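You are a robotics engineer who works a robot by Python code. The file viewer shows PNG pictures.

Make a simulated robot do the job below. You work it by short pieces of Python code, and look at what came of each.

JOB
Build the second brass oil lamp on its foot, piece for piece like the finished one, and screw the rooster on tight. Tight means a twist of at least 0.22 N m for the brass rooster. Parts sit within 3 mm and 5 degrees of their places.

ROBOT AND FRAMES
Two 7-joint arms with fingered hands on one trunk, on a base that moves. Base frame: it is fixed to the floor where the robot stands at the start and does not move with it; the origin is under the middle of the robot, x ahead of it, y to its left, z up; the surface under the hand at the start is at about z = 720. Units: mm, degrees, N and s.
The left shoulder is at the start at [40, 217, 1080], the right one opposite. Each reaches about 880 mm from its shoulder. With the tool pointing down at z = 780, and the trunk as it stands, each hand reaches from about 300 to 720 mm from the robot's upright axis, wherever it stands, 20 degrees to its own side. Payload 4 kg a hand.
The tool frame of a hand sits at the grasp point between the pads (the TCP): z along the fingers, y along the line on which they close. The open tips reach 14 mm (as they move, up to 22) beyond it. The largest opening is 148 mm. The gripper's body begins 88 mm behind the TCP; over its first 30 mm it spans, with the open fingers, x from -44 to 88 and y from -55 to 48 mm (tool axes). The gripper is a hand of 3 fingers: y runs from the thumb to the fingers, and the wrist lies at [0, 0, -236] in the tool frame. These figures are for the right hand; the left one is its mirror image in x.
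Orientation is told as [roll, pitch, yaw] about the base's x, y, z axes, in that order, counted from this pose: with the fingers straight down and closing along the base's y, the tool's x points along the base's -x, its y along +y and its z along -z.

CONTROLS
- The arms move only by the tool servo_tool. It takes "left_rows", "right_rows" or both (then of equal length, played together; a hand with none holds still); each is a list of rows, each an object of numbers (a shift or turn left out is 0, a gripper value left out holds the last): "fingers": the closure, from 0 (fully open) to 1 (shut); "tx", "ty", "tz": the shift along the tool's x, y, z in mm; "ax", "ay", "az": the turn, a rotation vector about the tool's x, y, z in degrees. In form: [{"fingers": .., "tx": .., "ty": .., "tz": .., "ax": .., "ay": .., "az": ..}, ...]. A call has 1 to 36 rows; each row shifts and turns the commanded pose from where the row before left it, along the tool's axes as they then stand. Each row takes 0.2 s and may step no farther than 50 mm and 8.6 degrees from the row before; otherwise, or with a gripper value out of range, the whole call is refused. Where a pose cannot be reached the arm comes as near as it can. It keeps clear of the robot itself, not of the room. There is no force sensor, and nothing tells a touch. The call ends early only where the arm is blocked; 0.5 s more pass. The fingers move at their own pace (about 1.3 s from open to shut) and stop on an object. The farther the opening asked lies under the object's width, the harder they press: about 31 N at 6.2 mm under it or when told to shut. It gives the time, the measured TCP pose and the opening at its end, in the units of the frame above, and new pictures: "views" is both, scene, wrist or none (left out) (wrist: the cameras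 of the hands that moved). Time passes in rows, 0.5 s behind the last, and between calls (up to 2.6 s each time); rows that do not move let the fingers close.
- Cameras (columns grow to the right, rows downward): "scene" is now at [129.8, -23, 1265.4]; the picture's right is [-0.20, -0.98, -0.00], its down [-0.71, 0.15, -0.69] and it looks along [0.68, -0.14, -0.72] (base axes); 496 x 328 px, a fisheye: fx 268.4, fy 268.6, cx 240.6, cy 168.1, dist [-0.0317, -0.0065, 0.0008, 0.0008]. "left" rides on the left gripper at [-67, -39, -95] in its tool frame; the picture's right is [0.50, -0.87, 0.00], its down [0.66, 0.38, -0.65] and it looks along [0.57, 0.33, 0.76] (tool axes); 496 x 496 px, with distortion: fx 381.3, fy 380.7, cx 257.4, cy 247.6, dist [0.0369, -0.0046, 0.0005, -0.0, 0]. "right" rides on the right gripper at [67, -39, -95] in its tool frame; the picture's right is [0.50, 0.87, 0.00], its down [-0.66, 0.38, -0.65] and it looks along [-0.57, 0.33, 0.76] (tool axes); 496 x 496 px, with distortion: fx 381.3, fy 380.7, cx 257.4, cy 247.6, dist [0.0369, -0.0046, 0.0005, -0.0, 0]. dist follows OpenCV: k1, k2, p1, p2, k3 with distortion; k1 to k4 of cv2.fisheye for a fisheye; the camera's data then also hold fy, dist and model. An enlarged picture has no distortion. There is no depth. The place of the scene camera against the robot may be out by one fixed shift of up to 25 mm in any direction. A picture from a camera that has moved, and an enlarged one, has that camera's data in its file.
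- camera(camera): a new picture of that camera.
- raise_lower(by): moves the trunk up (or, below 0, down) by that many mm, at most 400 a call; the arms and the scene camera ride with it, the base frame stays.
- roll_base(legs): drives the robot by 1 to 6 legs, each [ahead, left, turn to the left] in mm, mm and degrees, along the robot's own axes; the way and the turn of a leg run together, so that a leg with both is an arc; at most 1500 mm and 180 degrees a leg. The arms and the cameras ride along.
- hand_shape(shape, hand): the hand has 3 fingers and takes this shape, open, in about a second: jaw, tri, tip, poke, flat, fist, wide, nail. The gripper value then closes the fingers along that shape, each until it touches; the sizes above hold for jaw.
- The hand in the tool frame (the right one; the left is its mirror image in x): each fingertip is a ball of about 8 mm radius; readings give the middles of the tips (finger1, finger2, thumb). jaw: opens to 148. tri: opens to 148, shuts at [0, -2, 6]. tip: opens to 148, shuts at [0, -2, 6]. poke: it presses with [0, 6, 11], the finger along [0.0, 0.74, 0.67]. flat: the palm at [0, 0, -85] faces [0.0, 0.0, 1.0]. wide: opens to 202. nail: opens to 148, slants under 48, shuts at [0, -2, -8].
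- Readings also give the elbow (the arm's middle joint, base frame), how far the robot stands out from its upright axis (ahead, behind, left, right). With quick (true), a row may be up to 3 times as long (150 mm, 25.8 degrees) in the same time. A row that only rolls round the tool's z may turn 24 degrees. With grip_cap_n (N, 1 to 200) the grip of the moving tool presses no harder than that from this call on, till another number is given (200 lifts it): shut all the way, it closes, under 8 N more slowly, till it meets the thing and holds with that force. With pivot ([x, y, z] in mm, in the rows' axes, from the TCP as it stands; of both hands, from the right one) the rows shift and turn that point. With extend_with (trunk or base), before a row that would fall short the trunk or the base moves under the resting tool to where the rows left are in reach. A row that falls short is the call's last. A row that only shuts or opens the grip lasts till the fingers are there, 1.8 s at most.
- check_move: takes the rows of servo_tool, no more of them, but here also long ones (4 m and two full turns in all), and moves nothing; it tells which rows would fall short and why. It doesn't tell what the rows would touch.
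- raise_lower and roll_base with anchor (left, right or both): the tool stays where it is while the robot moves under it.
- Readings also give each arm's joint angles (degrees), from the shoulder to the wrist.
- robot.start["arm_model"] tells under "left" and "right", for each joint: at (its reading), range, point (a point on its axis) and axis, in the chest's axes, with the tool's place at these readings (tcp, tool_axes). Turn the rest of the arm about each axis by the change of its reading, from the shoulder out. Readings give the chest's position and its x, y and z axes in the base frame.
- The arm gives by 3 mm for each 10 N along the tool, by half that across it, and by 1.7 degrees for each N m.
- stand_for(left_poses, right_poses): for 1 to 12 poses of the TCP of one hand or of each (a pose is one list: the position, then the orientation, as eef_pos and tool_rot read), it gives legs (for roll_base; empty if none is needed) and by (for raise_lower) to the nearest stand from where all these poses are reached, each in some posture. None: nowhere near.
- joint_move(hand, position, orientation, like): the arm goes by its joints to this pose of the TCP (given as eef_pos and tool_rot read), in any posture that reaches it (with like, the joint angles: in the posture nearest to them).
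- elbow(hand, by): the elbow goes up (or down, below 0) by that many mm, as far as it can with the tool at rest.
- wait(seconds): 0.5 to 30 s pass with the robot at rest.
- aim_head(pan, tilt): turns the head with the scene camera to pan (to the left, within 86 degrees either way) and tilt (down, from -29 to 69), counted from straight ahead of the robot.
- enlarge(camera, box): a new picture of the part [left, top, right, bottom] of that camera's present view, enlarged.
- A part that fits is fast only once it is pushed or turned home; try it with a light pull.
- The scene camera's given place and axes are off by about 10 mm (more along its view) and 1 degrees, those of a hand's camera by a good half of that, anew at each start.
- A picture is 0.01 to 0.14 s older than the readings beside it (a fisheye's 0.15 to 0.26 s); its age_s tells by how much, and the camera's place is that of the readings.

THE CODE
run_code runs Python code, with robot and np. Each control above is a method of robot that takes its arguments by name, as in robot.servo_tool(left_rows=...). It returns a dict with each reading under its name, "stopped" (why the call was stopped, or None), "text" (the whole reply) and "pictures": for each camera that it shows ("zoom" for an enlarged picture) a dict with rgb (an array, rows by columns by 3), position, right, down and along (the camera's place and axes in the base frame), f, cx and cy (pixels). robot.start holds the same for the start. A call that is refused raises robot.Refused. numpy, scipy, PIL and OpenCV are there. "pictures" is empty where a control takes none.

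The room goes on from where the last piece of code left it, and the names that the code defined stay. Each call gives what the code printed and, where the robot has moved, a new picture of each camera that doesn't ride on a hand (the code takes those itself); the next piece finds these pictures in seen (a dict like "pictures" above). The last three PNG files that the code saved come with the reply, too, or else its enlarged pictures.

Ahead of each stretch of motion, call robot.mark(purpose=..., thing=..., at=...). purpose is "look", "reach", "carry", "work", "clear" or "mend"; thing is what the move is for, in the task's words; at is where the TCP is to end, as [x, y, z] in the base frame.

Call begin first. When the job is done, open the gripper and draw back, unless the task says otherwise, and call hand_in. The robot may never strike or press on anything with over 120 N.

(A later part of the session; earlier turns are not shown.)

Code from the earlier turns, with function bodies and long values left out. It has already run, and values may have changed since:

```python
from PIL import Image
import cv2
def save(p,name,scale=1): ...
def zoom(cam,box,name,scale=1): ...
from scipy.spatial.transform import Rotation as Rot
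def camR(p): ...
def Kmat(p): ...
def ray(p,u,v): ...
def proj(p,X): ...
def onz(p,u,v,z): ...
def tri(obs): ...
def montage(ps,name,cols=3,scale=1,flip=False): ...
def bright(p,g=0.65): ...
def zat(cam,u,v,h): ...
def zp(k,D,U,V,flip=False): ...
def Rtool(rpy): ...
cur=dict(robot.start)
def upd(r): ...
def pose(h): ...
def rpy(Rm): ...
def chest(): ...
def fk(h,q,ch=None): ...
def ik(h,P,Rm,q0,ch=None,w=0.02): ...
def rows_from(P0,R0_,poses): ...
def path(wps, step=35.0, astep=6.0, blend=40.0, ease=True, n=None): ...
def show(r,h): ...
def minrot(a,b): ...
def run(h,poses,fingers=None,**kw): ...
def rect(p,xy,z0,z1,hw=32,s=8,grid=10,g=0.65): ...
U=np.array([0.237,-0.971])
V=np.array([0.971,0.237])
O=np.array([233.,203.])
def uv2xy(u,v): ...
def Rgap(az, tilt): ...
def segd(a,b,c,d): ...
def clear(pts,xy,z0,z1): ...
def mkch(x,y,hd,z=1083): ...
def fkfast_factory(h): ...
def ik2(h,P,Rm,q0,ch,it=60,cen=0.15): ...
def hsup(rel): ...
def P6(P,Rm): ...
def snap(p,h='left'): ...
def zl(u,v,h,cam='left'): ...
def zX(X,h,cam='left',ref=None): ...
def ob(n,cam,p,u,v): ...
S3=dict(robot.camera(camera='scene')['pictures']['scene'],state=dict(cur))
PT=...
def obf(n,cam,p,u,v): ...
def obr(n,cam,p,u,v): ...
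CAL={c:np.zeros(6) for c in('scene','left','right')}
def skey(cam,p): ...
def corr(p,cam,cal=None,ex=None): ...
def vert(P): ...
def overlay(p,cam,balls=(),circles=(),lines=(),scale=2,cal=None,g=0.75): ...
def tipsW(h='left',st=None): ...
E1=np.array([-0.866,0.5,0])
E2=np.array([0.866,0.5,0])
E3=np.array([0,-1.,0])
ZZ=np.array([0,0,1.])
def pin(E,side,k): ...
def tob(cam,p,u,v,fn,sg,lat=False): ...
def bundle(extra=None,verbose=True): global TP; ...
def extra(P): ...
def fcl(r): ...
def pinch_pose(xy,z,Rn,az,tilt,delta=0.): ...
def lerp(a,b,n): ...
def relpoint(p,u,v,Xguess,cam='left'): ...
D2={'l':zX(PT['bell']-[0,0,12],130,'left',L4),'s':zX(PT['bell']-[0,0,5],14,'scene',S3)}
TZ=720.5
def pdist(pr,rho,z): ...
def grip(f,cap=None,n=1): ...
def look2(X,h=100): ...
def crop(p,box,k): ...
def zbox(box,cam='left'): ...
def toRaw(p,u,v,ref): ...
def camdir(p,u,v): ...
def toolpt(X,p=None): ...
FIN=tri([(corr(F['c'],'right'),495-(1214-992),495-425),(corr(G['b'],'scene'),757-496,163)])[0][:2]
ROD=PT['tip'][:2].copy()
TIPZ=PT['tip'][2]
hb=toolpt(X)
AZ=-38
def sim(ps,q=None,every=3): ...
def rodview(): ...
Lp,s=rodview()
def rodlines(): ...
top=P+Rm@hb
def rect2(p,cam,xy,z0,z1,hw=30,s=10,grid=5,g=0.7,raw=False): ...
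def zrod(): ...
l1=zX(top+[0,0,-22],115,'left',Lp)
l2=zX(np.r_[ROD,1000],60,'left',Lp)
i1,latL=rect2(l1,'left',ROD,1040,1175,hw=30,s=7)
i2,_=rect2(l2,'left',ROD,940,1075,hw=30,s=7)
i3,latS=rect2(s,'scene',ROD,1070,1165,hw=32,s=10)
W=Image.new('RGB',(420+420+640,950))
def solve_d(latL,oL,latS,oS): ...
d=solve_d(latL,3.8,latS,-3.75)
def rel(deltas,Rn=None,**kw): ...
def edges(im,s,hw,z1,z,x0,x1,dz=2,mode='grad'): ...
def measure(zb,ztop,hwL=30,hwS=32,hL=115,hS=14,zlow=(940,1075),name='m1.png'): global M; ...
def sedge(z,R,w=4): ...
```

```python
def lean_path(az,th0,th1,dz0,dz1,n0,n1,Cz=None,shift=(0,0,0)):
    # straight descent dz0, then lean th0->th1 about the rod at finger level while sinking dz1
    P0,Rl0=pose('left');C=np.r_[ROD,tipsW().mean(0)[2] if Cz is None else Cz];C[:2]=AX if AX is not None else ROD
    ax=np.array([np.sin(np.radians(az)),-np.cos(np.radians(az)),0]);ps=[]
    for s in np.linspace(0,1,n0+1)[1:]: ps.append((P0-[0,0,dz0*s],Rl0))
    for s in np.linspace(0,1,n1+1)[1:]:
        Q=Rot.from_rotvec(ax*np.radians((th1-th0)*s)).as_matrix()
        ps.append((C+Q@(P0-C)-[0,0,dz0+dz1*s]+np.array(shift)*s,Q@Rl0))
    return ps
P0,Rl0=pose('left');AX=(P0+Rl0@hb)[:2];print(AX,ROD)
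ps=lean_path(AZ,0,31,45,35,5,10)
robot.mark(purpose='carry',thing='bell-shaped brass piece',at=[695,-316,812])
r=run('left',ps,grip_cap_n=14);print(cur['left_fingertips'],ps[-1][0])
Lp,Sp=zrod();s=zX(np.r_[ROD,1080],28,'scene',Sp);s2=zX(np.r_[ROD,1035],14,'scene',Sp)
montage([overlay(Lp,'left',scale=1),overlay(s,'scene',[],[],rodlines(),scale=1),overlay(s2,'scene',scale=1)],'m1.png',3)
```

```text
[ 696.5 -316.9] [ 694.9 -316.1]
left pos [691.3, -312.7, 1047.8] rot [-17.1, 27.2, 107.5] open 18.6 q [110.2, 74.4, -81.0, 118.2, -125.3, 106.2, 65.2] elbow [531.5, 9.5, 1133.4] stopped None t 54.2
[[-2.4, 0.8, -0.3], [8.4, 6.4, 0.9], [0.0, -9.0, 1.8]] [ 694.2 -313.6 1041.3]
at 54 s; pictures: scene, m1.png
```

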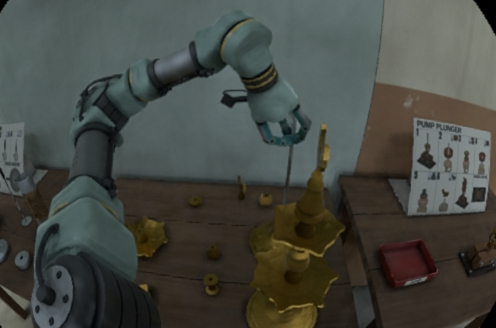

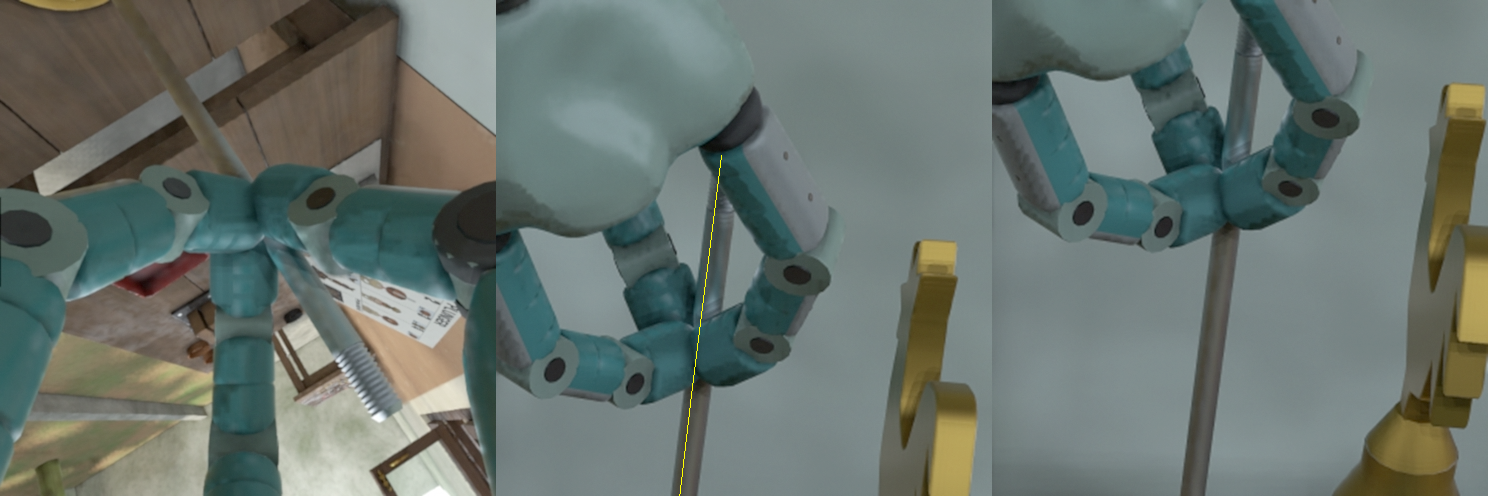

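```python
im=rect(corr(D2['vase'],'left'),PT['vase'][:2],712,797,hw=30,s=10,grid=5);Image.fromarray(im).save('m1.png')
Sq=corr(S3,'scene')
for u,v in [(352,538),(700,552),(978,566)]:
    X=onz(Sq,u/3,v/3,TZ);print('far edge',X,(X[:2]-O)@U,(X[:2]-O)@V)
X=onz(Sq,1018/3,531/3,790);print('right table far-left corner if z790',X,(X[:2]-O)@U,(X[:2]-O)@V)
print('vase uv',(PT['vase'][:2]-O)@U,(PT['vase'][:2]-O)@V)
def tilt_pose(xy,zc,az,th): 
    Rm=Rgap(az,th);return np.r_[xy[0],xy[1],zc]-Rm@(6*ZZ),Rm
HANDPTS=np.array([[-88,-55,-88],[-88,-55,-120],[-88,-25,-100],[-55,-65,-100],[0,-72,-40],[62,36,-40],[-62,36,-40],[0,-50,-136],[-44,-44,-236.]])
for az in (-50,-58,-66):
    Pv,Rv=tilt_pose(PT['vase'],TZ+28,az,32);W=Pv+HANDPTS@Rv.T
    q,e,pts,mg=ik2('left',Pv,Rv,np.array([80,60,-85,70,-115,70,40.]),chest(),it=40,cen=0.05)
    print(az,'vmax',((W[:,:2]-O)@V).max().round(),'q',q.round(0),'e',round(e),'elbow',pts[3].round(0),'wrist',pts[5].round(0),'rod clear',round(clear(pts,ROD,720,TIPZ)),'fin',round(clear(pts,FIN,720,1190)))
```

```text
far edge [799.4 327.  720.5] 13.853414508432797 579.3443032428289
far edge [ 914.2 -110.6  720.5] 465.97421658973434 587.133157849111
far edge [ 983.4 -432.2  720.5] 794.6358527550859 578.057820466363
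right table far-left corner if z790 [ 967.2 -466.6  790. ] 824.1682406146709 554.2450959199973
vase uv 742.4980232512482 500.8868694013528
-50 vmax 559.0 q [  73.   48.  -82.   56. -106.   56.   34.] e 0 elbow [ 590. -143. 1009.] wrist [ 814. -302.  953.] rod clear 80 fin 205
-58 vmax 562.0 q [ 72.  46. -81.  50. -98.  59.  17.] e 0 elbow [ 591. -153. 1007.] wrist [ 828. -291.  953.] rod clear 89 fin 199
-66 vmax 575.0 q [ 73.  43. -79.  42. -93.  64.  -2.] e 0 elbow [ 594. -170. 1006.] wrist [ 844. -283.  953.] rod clear 92 fin 188
at 54 s; pictures: m1.png
```

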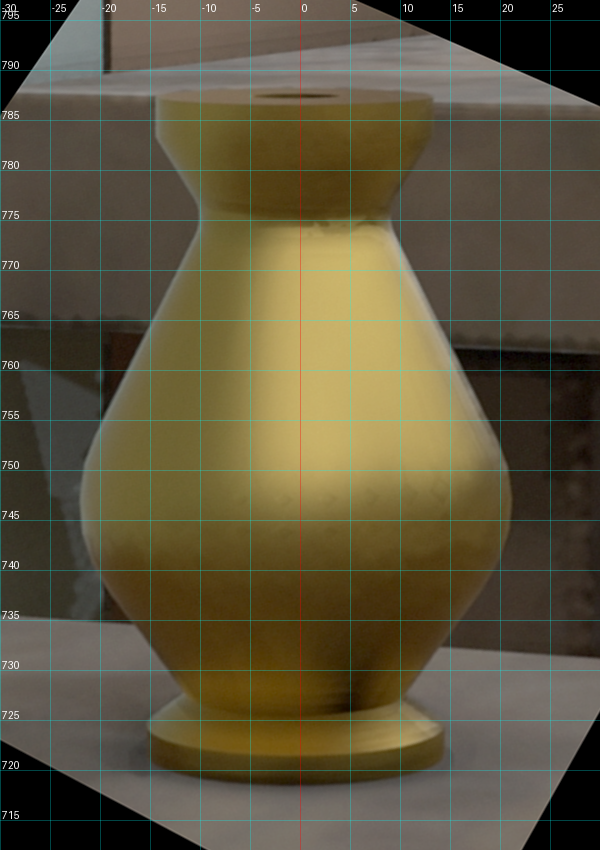

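```python
def handcaps(P,Rm,r_=34):
    caps=[((0,0,-95),(0,0,-130),50),((0,0,-130),(0,0,-236),42),((-40,-23,-105),(-70,-41,-102),20)]
    for E in (E1,E2,E3):
        a=47*E-88*ZZ;b=(r_*0.45+44)*E-44*ZZ;c=(r_+15)*E-13*ZZ;d=r_*E+5*ZZ
        caps+=[(a,b,12),(b,c,12),(c,d,10)]
    return [(P+Rm@np.array(a,float),P+Rm@np.array(b,float),rr) for a,b,rr in caps]
def hclear(P,Rm,xy,z0,z1,r_=34,rad=4): return min(segd(a,b,np.r_[xy,z0],np.r_[xy,z1])-rr for a,b,rr in handcaps(P,Rm,r_))-rad
P0,Rl0=pose('left');Pv,Rv=tilt_pose(PT['vase'],TZ+28,-55,32)
Pm=np.array([790,-225,900.]);Rmid=Rgap(-45,32)
ps=path([(P0,Rl0),(P0+[-48,48,-5],Rl0),(np.array([680,-185,990.]),Rgap(-40,32)),(Pm,Rmid)],step=32,blend=25)
print([round(hclear(P,Rm,ROD,780,TIPZ)) for P,Rm in ps]);q=sim(ps,every=2)
ps2=path([(Pm,Rmid),(Pv+[-22,30,60],Rv),(Pv,Rv)],step=30,blend=25)
print([round(hclear(P,Rm,ROD,780,TIPZ)) for P,Rm in ps2]);q=sim(ps2,q,every=2)
print(robot.check_move(left_rows=rows_from(P0,Rl0,ps+ps2))['text'])
robot.mark(purpose='clear',thing='bell-shaped brass piece',at=list(P0+[-48,48,-5]))
r=grip(fcl(35),200)
P0,Rl0=pose('left')
ps=path([(P0,Rl0),(P0+[-48,48,-5],Rl0),(np.array([680,-185,990.]),Rgap(-40,32)),(Pm,Rmid)],step=32,blend=25)
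robot.mark(purpose='reach',thing='vase-shaped brass piece',at=list(Pv))
r=run('left',ps)
Lp,Sp=zrod();a=zX(np.r_[ROD,800],60,'left',Lp);b=zX(PT['vase']-[0,0,30],60,'left',Lp)
cf=[(np.r_[ROD,782],20,ZZ,'lime'),(np.r_[ROD,782],24,ZZ,'cyan'),(np.r_[ROD,813.5],11,ZZ,'cyan')]
montage([overlay(Lp,'left',[],[],rodlines(),scale=1),overlay(a,'left',[],cf,rodlines(),scale=1),overlay(b,'left',[],[(PT['vase'],13.8,ZZ,'lime'),(PT['vase']-[0,0,66],14.8,ZZ,'lime')],scale=1)],'m1.png',3)
```

```text
[14, 19, 37, 47, 57, 70, 70, 60, 55, 56, 61, 64]
0 [ 684. -305. 1047.] [ 111.   75.  -81.  119. -125.  107.   65.] e0 elb [ 520.   18. 1132.] rod 202 fin 175
2 [ 651. -267. 1041.] [ 112.   83.  -80.  126. -123.  109.   64.] e0 elb [ 489.   53. 1118.] rod 235 fin 183
4 [ 665. -218. 1012.] [ 109.   92.  -81.  124. -121.  102.   55.] e0 elb [ 451.   86. 1095.] rod 244 fin 230
6 [ 695. -191.  978.] [ 105.   95.  -85.  119. -118.   93.   49.] e0 elb [ 435.   97. 1087.] rod 239 fin 272
8 [ 742. -208.  939.] [ 100.   90.  -90.  110. -115.   81.   48.] e0 elb [ 462.   78. 1090.] rod 202 fin 293
10 [ 782. -222.  907.] [  96.   85.  -92.  101. -112.   72.   45.] e0 elb [ 488.   55. 1090.] rod 182 fin 292
11 [ 790. -225.  900.] [  94.   83.  -92.   99. -111.   71.   44.] e0 elb [ 494.   50. 1089.] rod 179 fin 290
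[63, 63, 66, 64, 63, 68, 69, 73, 77, 81, 83]
0 [ 794. -233.  895.] [  94.   82.  -92.   98. -110.   70.   44.] e0 elb [ 500.   44. 1088.] rod 173 fin 289
2 [ 816. -269.  873.] [  90.   76.  -93.   92. -108.   65.   43.] e0 elb [ 527.   13. 1084.] rod 145 fin 280
4 [ 840. -312.  847.] [  87.   68.  -92.   83. -105.   61.   40.] e0 elb [ 555.  -29. 1074.] rod 121 fin 263
6 [ 865. -355.  820.] [  83.   59.  -92.   72. -101.   59.   33.] e0 elb [ 578.  -78. 1059.] rod 110 fin 240
8 [ 885. -385.  779.] [ 78.  51. -90.  60. -97.  56.  28.] e0 elb [ 590. -123. 1034.] rod 96 fin 216
10 [ 894. -397.  754.] [ 76.  47. -89.  53. -95.  54.  24.] e0 elb [ 593. -149. 1018.] rod 86 fin 201
every row is in reach
left fingertips at the last pose, as now bent (base frame): [[896.0, -395.0, 746.0], [891.0, -405.0, 748.0], [906.0, -396.0, 747.0]]
left pos [695.2, -314.3, 1043.7] rot [-16.9, 26.7, 107.7] open 53.9 q [109.8, 74.3, -81.2, 118.1, -125.4, 105.9, 65.4] elbow [527.7, 10.4, 1132.1] stopped None t 55.7
[[-30.1, 16.4, 5.8], [29.8, 17.7, 6.0], [0.0, -35.4, 6.5]] [34.3 34.7 35.4]
left pos [789.2, -224.1, 898.1] rot [-17.5, 27.5, 100.6] open 53.9 q [92.7, 84.3, -90.6, 99.5, -110.7, 70.2, 44.3] elbow [490.7, 53.7, 1084.0] stopped None t 58.7
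at 59 s; pictures: scene, m1.png
```

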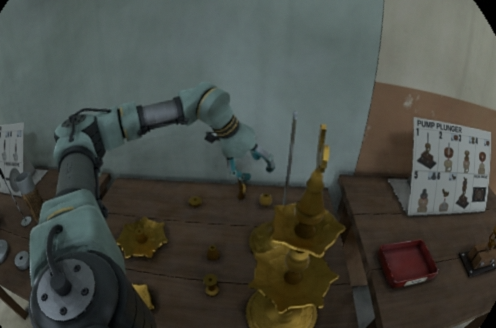

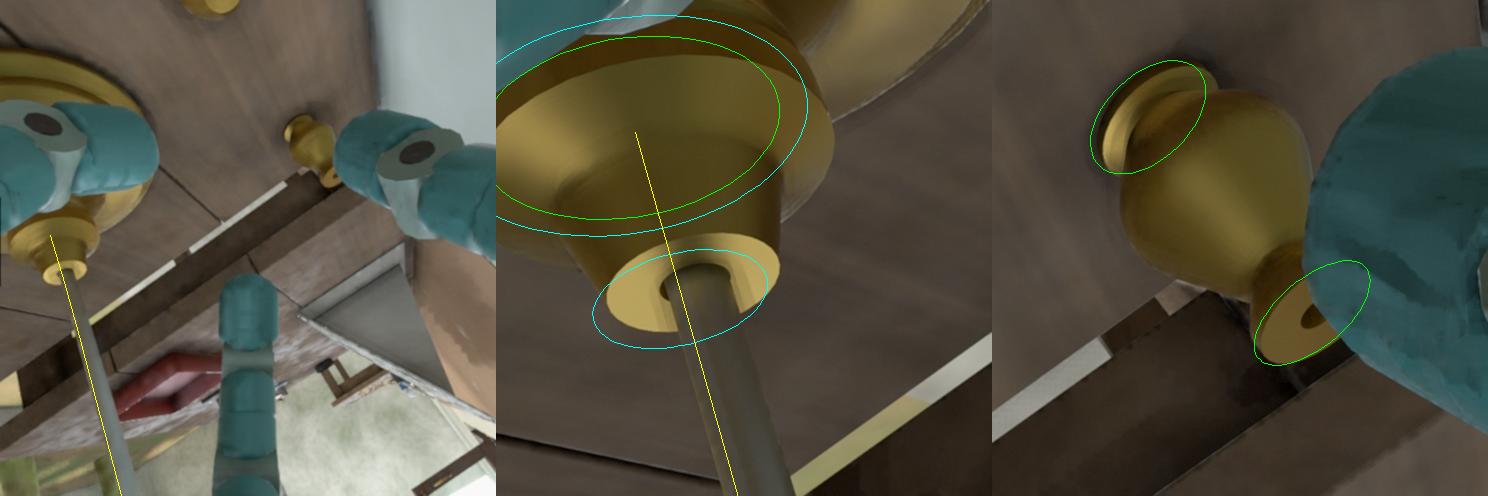

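```python
ob('rodbell','left',a,694,282);PT['rodbell']=np.r_[ROD,813]
P0,Rl0=pose('left');Ph=Pv+[-16,22,38]
ps=path([(P0,Rl0),(Pv+[-30,42,70],Rv),(Ph,Rv)],step=30,blend=25)
r=run('left',ps)
Lp,Sp=zrod();b=zX(PT['vase']-[0,0,30],125,'left',Lp);s=zX(np.array([790,-300,960.]),70,'scene',Sp)
cv_=[(PT['vase'],13.8,ZZ,'lime'),(PT['vase']-[0,0,66],14.8,ZZ,'lime'),(PT['vase']-[0,0,40.5],21.5,ZZ,'cyan')]
montage([overlay(Lp,'left',[],cv_,scale=1),overlay(b,'left',[],cv_,scale=1),overlay(s,'scene',scale=1)],'m1.png',3)
pts=fk('left',cur['left_joint angles'])[2];print(clear(pts,ROD,720,TIPZ))
```

```text
left pos [878.0, -376.0, 792.3] rot [-17.1, 27.6, 90.9] open 53.9 q [78.9, 54.8, -88.8, 65.8, -99.9, 57.1, 30.3] elbow [583.2, -106.3, 1039.9] stopped None t 60.9
103.28670044486816
at 61 s; pictures: scene, m1.png
```

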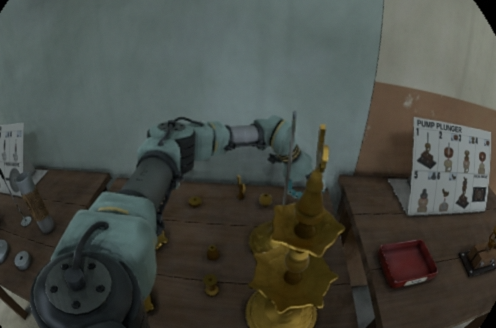

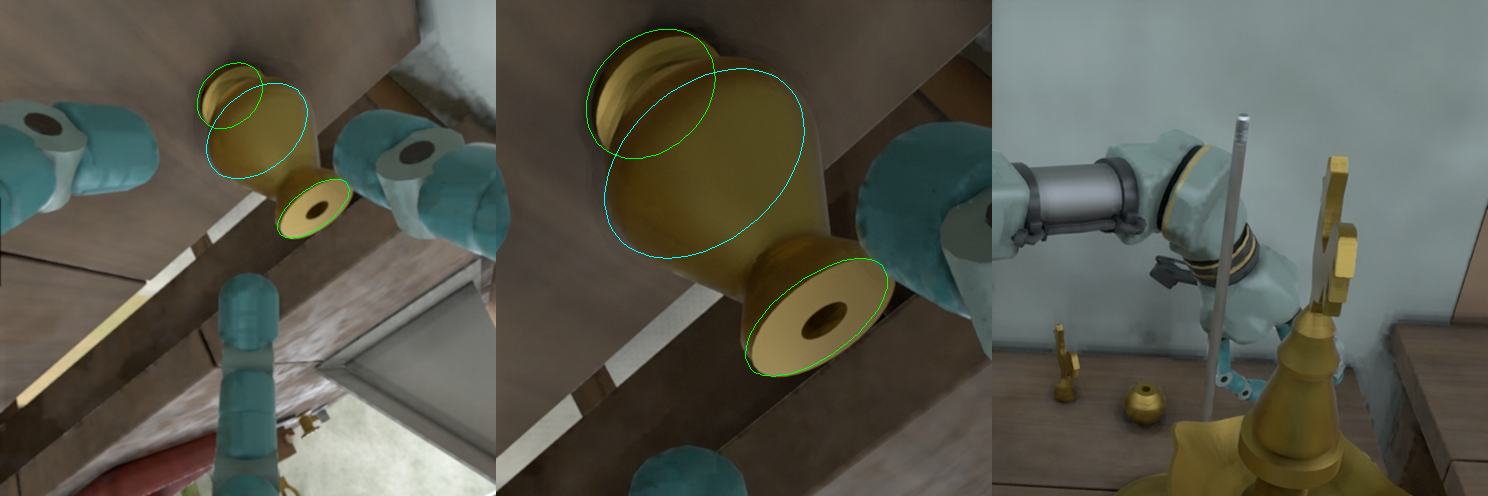

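```python
ob('vase','left',b,824,320.5);bundle(extra,False);print(PT['vase'],PT['tip'],PT['rodbell'],CAL['left'])
vs=relpoint(b,824-496,320.5,PT['vase']);print(vs)
Pv,Rv=tilt_pose(vs,vs[2]-66+29,-55,32);print(Pv)
P0,Rl0=pose('left')
ps=[(P0+(Pv-P0)*a,Rv) for a in (0.2,0.5,0.8,0.95,1)]
r=run('left',ps,fingers=fcl(33))
Lp,Sp=zrod()
cv_=[(vs,13.8,ZZ,'lime'),(vs-[0,0,66],14.8,ZZ,'lime'),(vs-[0,0,40.5],21.5,ZZ,'cyan')]
tb=[(c,8,'red') for c in tipsW()]
print([(round(float(np.linalg.norm(t[:2]-vs[:2])),1),round(float(t[2]-vs[2]+66),1)) for t in tipsW()])
montage([overlay(Lp,'left',tb,cv_,scale=2)],'m1.png',1)
```

```text
[ 896.9 -400.3  787.2] [ 695.3 -316.3 1102.7] [ 697.5 -315.8  812. ] [ 2.1  5.8 16.5  0.6  0.4 -0.3]
[ 897.  -400.4  787.3]
[ 895.1 -397.8  755.4]
left pos [896.2, -398.4, 753.7] rot [-17.5, 26.7, 90.7] open 49.2 q [75.2, 47.6, -87.5, 54.4, -97.4, 54.6, 25.3] elbow [593.0, -144.8, 1017.9] stopped None t 62.4
[(25.5, 11.0), (32.0, 35.3), (31.7, 36.0)]
at 62 s; pictures: scene, m1.png
```

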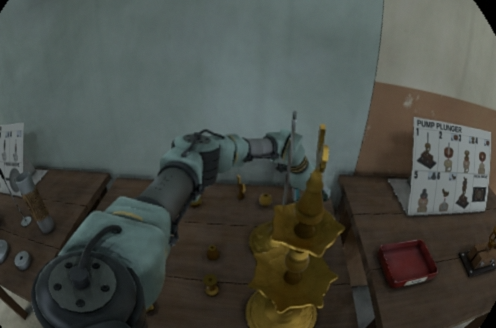

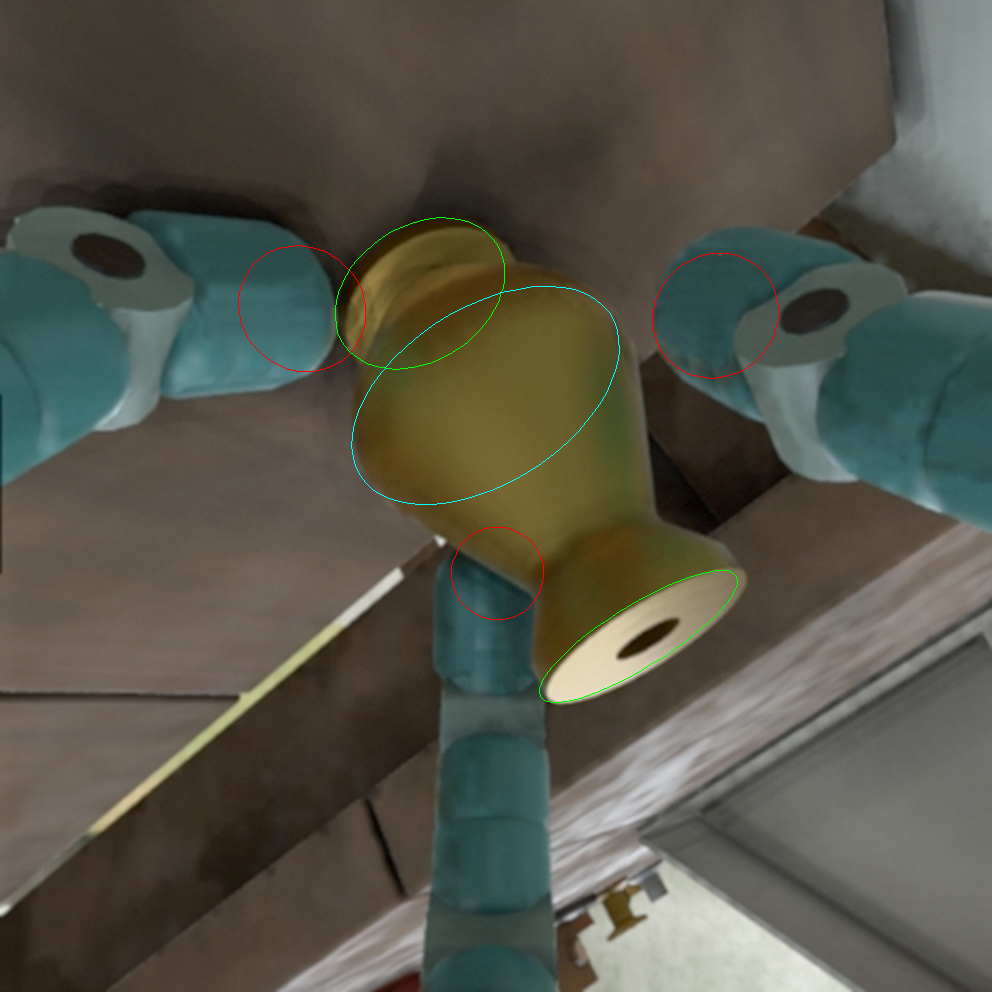

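```python
r=grip(1.0,22,n=9)
Lp,Sp=zrod();tb=[(c,8,'red') for c in tipsW()]
montage([overlay(Lp,'left',tb,cv_,scale=2)],'m1.png',1)
```

```text
left pos [896.5, -398.6, 753.6] rot [-17.5, 27.0, 90.6] open 36.9 q [75.2, 47.6, -87.5, 54.5, -97.4, 54.5, 25.4] elbow [593.4, -146.7, 1014.7] stopped None t 64.8
[[-20.6, 12.8, 4.6], [22.4, 14.1, 4.9], [-0.3, -24.8, 4.3]] [24.3 26.5 24.8]
at 65 s; pictures: scene, m1.png
```

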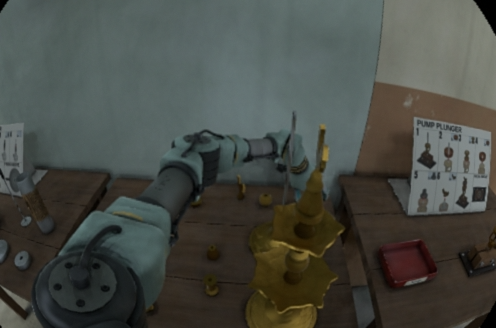

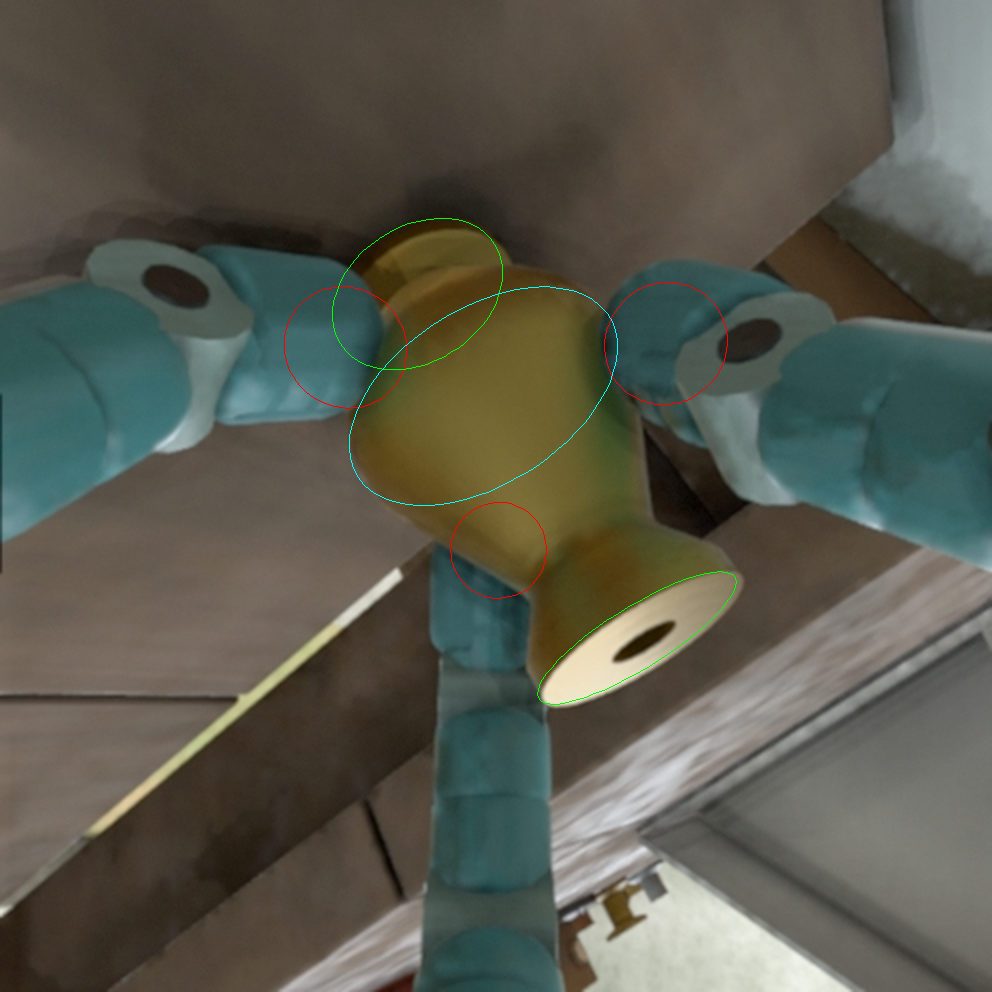

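```python
Lg=Lp;Pg_,Rg_=pose('left')
robot.mark(purpose='carry',thing='vase-shaped brass piece',at=[695,-316,1150])
r=rel([[0,0,2],[0,0,6],[-1,1,12],[-2,3,19],[-3,4,24]]);print(cur['left_fingertips'])
Lp,Sp=zrod()
montage([bright(Lg),bright(Lp),(np.abs(Lg['rgb'].astype(int)-Lp['rgb'].astype(int))*3).clip(0,255).astype(np.uint8)],'m1.png',3)
```

```text
left pos [892.9, -394.3, 778.2] rot [-17.5, 26.7, 90.8] open 36.4 q [77.9, 49.8, -88.3, 58.3, -99.0, 56.9, 27.3] elbow [592.3, -133.7, 1031.6] stopped None t 66.2
[[-20.6, 12.8, 4.6], [20.9, 13.5, 4.9], [-0.3, -24.8, 4.3]]
at 66 s; pictures: scene, m1.png
```

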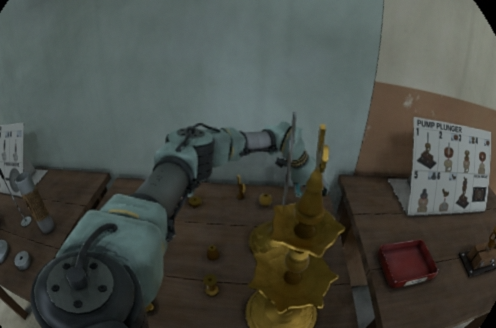

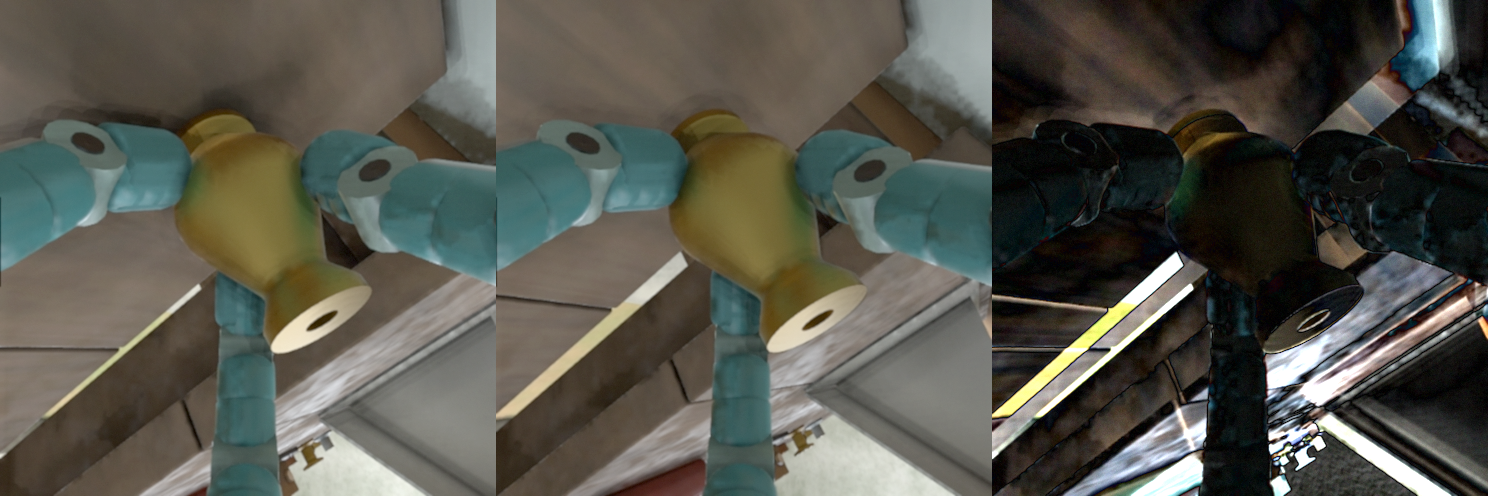

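```python
hbot=Rg_.T@(vs-[0,0,66]-Pg_);hax=Rg_.T@ZZ;print(hbot,hax)
AZ=-42;Rr=Rgap(AZ,32);Rr=minrot(Rr@hax,ZZ)@Rr
Pt=np.r_[ROD,TIPZ+15]-Rr@hbot;print(Pt)
P0,Rl0=pose('left')
ps=path([(P0,Rl0),(np.array([862,-345,930.]),Rgap(-52,32)),(np.array([795,-312,1168.]),Rgap(-45,32)),(Pt+[0,0,18],Rr),(Pt,Rr)],step=32,blend=35)
print([round(hclear(P,Rm,ROD,780,TIPZ,25)) for P,Rm in ps]);q=sim(ps,every=2)
print([(round(float(np.linalg.norm((P+Rm@hbot)[:2]-ROD))),round(float((P+Rm@hbot)[2]-TIPZ))) for P,Rm in ps])
print(robot.check_move(left_rows=rows_from(P0,Rl0,ps))['text'])
```

```text
[-13.1   8.5  28.4] [ 0.5 -0.3 -0.8]
[ 694.1 -314.5 1149.6]
[80, 77, 73, 70, 68, 68, 65, 59, 53, 53, 56, 67, 70, 71, 62, 45, 33, 31, 22]
0 [ 891. -391.  788.] [  79.   50.  -89.   60. -100.   58.   29.] e0 elb [ 596. -129. 1036.] rod 93 fin 212
2 [ 881. -375.  838.] [  85.   55.  -90.   68. -103.   63.   32.] e0 elb [ 590. -100. 1062.] rod 102 fin 227
4 [ 869. -356.  896.] [  92.   60.  -90.   74. -105.   70.   34.] e0 elb [ 582.  -75. 1089.] rod 109 fin 240
6 [ 855. -342.  954.] [  99.   62.  -91.   78. -108.   78.   35.] e0 elb [ 573.  -58. 1113.] rod 119 fin 249
8 [ 839. -333. 1013.] [ 107.   63.  -91.   81. -111.   87.   36.] e0 elb [ 566.  -50. 1138.] rod 148 fin 253
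10 [ 822. -325. 1073.] [ 115.   63.  -92.   81. -113.   96.   35.] e0 elb [ 559.  -48. 1164.] rod 191 fin 255
12 [ 805. -317. 1132.] [ 123.   61.  -93.   79. -115.  105.   33.] e0 elb [ 552.  -51. 1193.] rod 237 fin 255
14 [ 770. -313. 1167.] [ 130.   61.  -94.   84. -117.  112.   37.] e0 elb [ 540.  -42. 1210.] rod 268 fin 261
16 [ 712. -314. 1165.] [ 133.   65.  -92.   98. -119.  116.   47.] e0 elb [ 529.  -20. 1206.] rod 280 fin 214
18 [ 694. -314. 1150.] [ 132.   67.  -92.  104. -119.  115.   52.] e0 elb [ 526.  -11. 1196.] rod 274 fin 195
[(211, -346), (205, -326), (196, -297), (188, -268), (180, -239), (172, -210), (163, -180), (154, -151), (145, -121), (137, -92), (128, -62), (119, -32), (111, -3), (98, 21), (76, 32), (46, 33), (18, 30), (0, 25), (0, 15)]
every row is in reach
left fingertips at the last pose, as now bent (base frame): [[680.0, -300.0, 1133.0], [689.0, -336.0, 1152.0], [718.0, -304.0, 1152.0]]
at 66 s; pictures: scene
```

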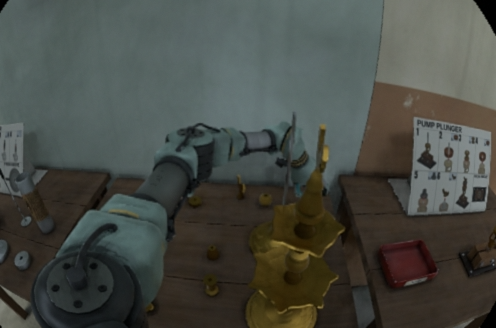

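```python
robot.mark(purpose='carry',thing='vase-shaped brass piece',at=list(Pt))
r=run('left',ps);print(cur['left_fingertips'],Pt,rpy(Rr))
measure(1119,1185,hL=170,hS=19,zlow=(990,1125))
```

```text
left pos [694.1, -310.8, 1149.9] rot [-17.2, 27.5, 103.5] open 35.8 q [131.9, 68.3, -91.5, 105.2, -118.1, 114.4, 51.8] elbow [522.1, -6.1, 1192.1] stopped None t 70.5
[[-20.6, 12.8, 4.6], [21.4, 12.2, 4.6], [-0.3, -24.8, 4.3]] [ 694.1 -314.5 1149.6] [-17.5  27.  103.7]
L rod z1000 -7.95 0.55 mid -3.70
L rod z1033 -1.85 1.95 mid 0.05
L rod z1067 -5.95 1.95 mid -2.00
L rod z1100 -3.45 5.55 mid 1.05
at 71 s; pictures: scene, m1.png
```

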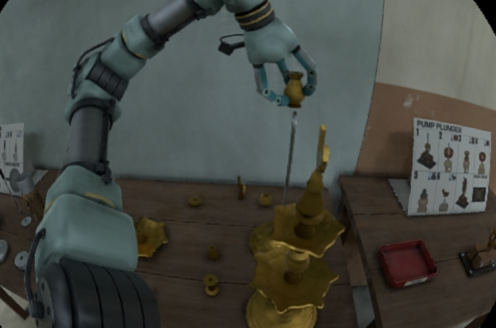

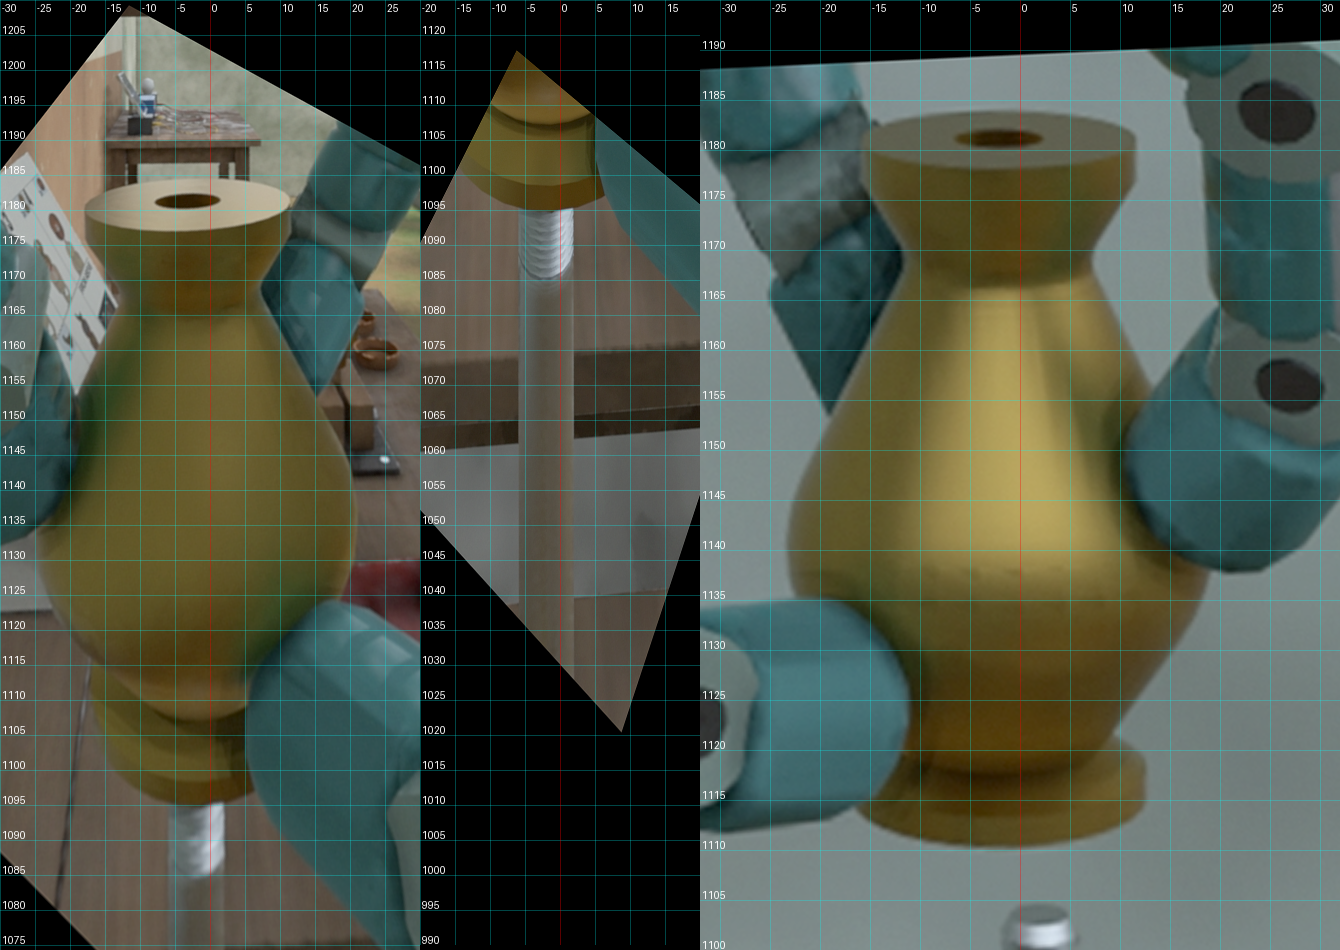

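```python
def align(oL,oS,tL,tS,dz,zb,n=3,**kw):
    P0,Rl0=pose('left');d=solve_d(M['latL'],oL,M['latS'],oS);t=solve_d(M['latL'],np.tan(np.radians(tL)),M['latS'],np.tan(np.radians(tS)))
    Q=minrot(np.r_[-t,1.],ZZ);C=np.r_[ROD-d,zb];rv=Rot.from_matrix(Q).as_rotvec();ps=[]
    for a,b in [(0.6,0.3),(1,0.7),(1,1)][-n:]:
        Qa=Rot.from_rotvec(rv*a).as_matrix();ps.append((C+Qa@(P0-C)+np.r_[d*a,-dz*b],Qa@Rl0))
    print('d',d,'to',ps[-1][0]);return run('left',ps,**kw)
r=align(0.5,-3.9,-1.5,0,8,1115.5)
measure(1107,1173,hL=170,hS=19,zlow=(990,1125))
```

```text
d [ 1.2 -3.8] to [ 694.4 -314.7 1141.9]
left pos [695.0, -315.5, 1141.7] rot [-19.0, 27.3, 102.7] open 35.8 q [130.8, 68.3, -91.4, 107.0, -119.2, 112.9, 53.4] elbow [523.2, -6.1, 1190.8] stopped None t 71.7
L rod z1000 -7.95 0.55 mid -3.70
L rod z1033 -1.55 2.85 mid 0.65
L rod z1067 -5.15 2.85 mid -1.15
L rod z1100 -4.55 4.15 mid -0.20
at 72 s; pictures: scene, m1.png
```

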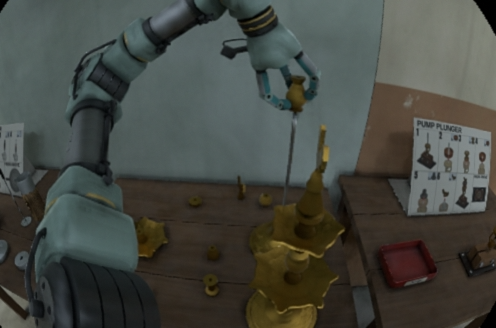

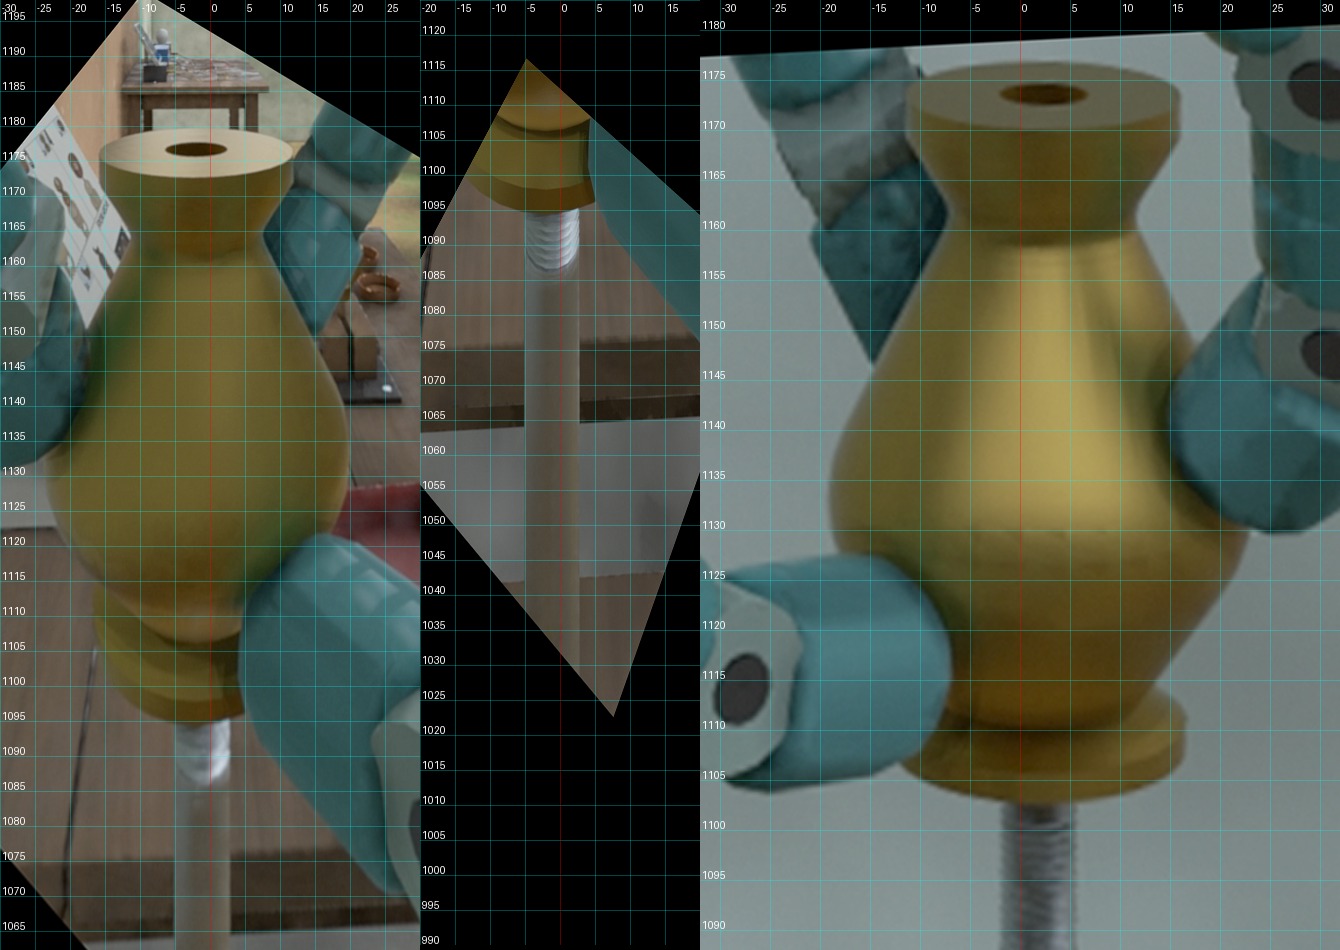

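```python
d=solve_d(M['latL'],-0.55,M['latS'],0.2);print(d)
r=rel([np.r_[d,-1.5],np.r_[d,-4],np.r_[d,-7],np.r_[d,-11],np.r_[d,-16]]);print(cur['left_fingertips'])
measure(1091,1157,hL=170,hS=19,zlow=(990,1125))
```

```text
[-0.6  0.1]
left pos [693.6, -313.9, 1125.2] rot [-19.0, 27.3, 102.7] open 35.8 q [128.8, 69.8, -91.1, 109.5, -119.4, 110.9, 55.3] elbow [522.3, -3.0, 1179.1] stopped None t 73.0
[[-20.6, 12.8, 4.6], [21.4, 12.2, 4.6], [-0.3, -24.8, 4.3]]
L rod z1000 -7.95 0.55 mid -3.70
L rod z1033 -1.55 1.45 mid -0.05
L rod z1067 -3.45 4.05 mid 0.30
L rod z1100 -5.45 6.15 mid 0.35
at 73 s; pictures: scene, m1.png
```

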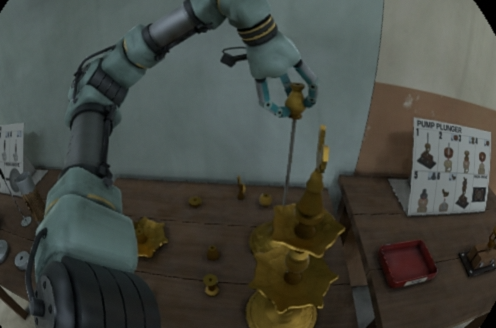

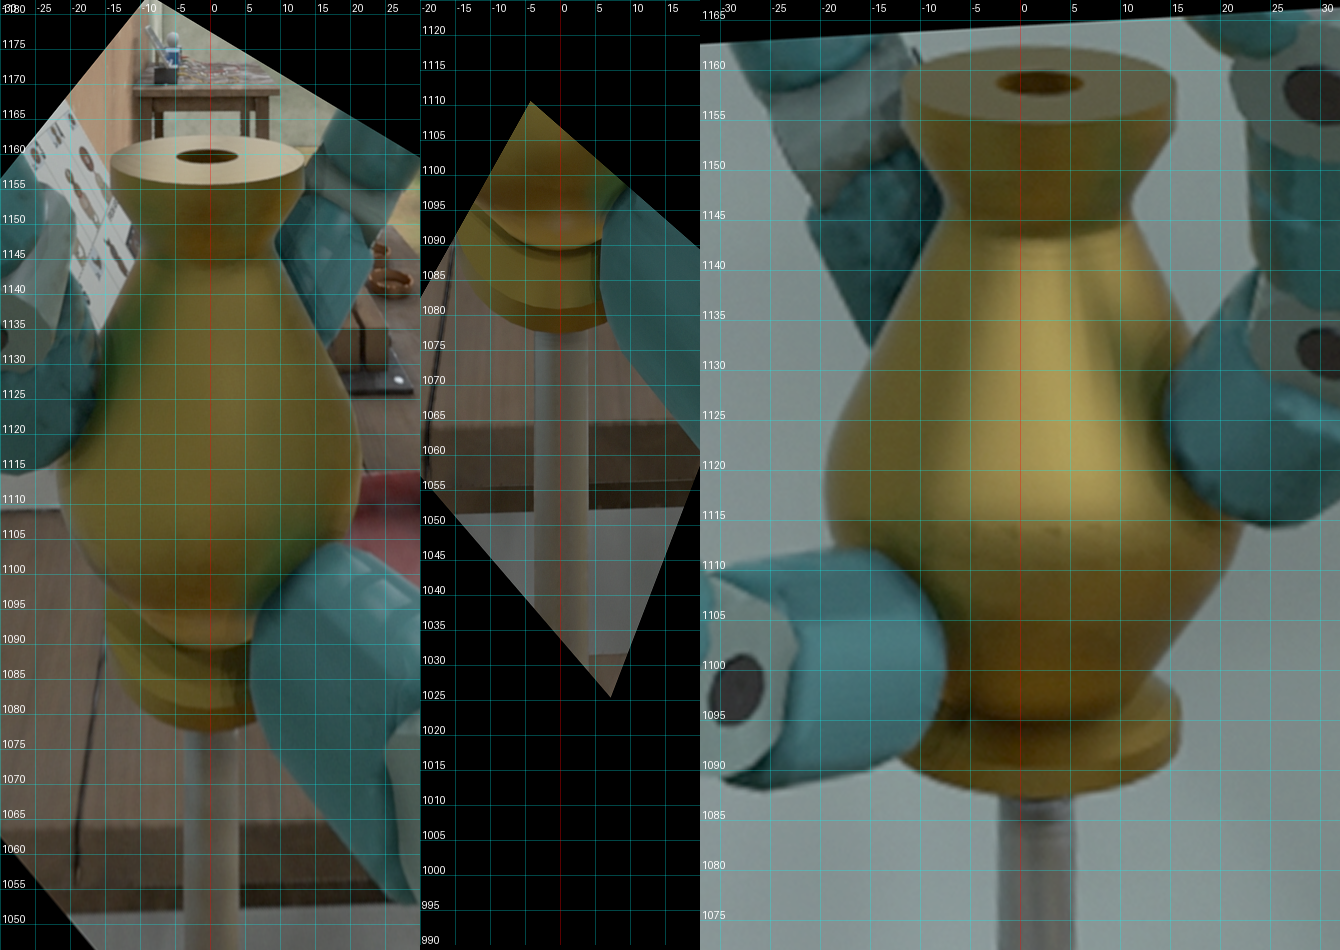

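```python
P0,Rl0=pose('left');Pe=P0-[0,0,271]
robot.mark(purpose='carry',thing='vase-shaped brass piece',at=list(Pe-[0,0,8]))
ps=path([(P0,Rl0),(Pe,Rl0)],step=20)
r=run('left',ps);print(cur['left_fingertips'])
Lp,Sp=zrod();l1=zX(np.r_[ROD,825],110,'left',Lp);s=zX(np.r_[ROD,1000],45,'scene',Sp)
i1,_=rect2(l1,'left',ROD,770,870,hw=35,s=7)
montage([overlay(Lp,'left',[],[],rodlines(),scale=1.4),i1,overlay(s,'scene',[],[],rodlines(),scale=1.4)],'m1.png',3)
```

```text
left pos [693.4, -316.8, 854.7] rot [-19.0, 27.4, 102.7] open 35.7 q [94.9, 79.9, -102.7, 125.7, -136.1, 68.6, 85.3] elbow [511.1, 33.7, 1088.1] stopped None t 76.7
[[-22.1, 12.0, 4.9], [21.3, 12.2, 4.9], [-0.1, -24.3, 6.2]]
at 77 s; pictures: scene
```

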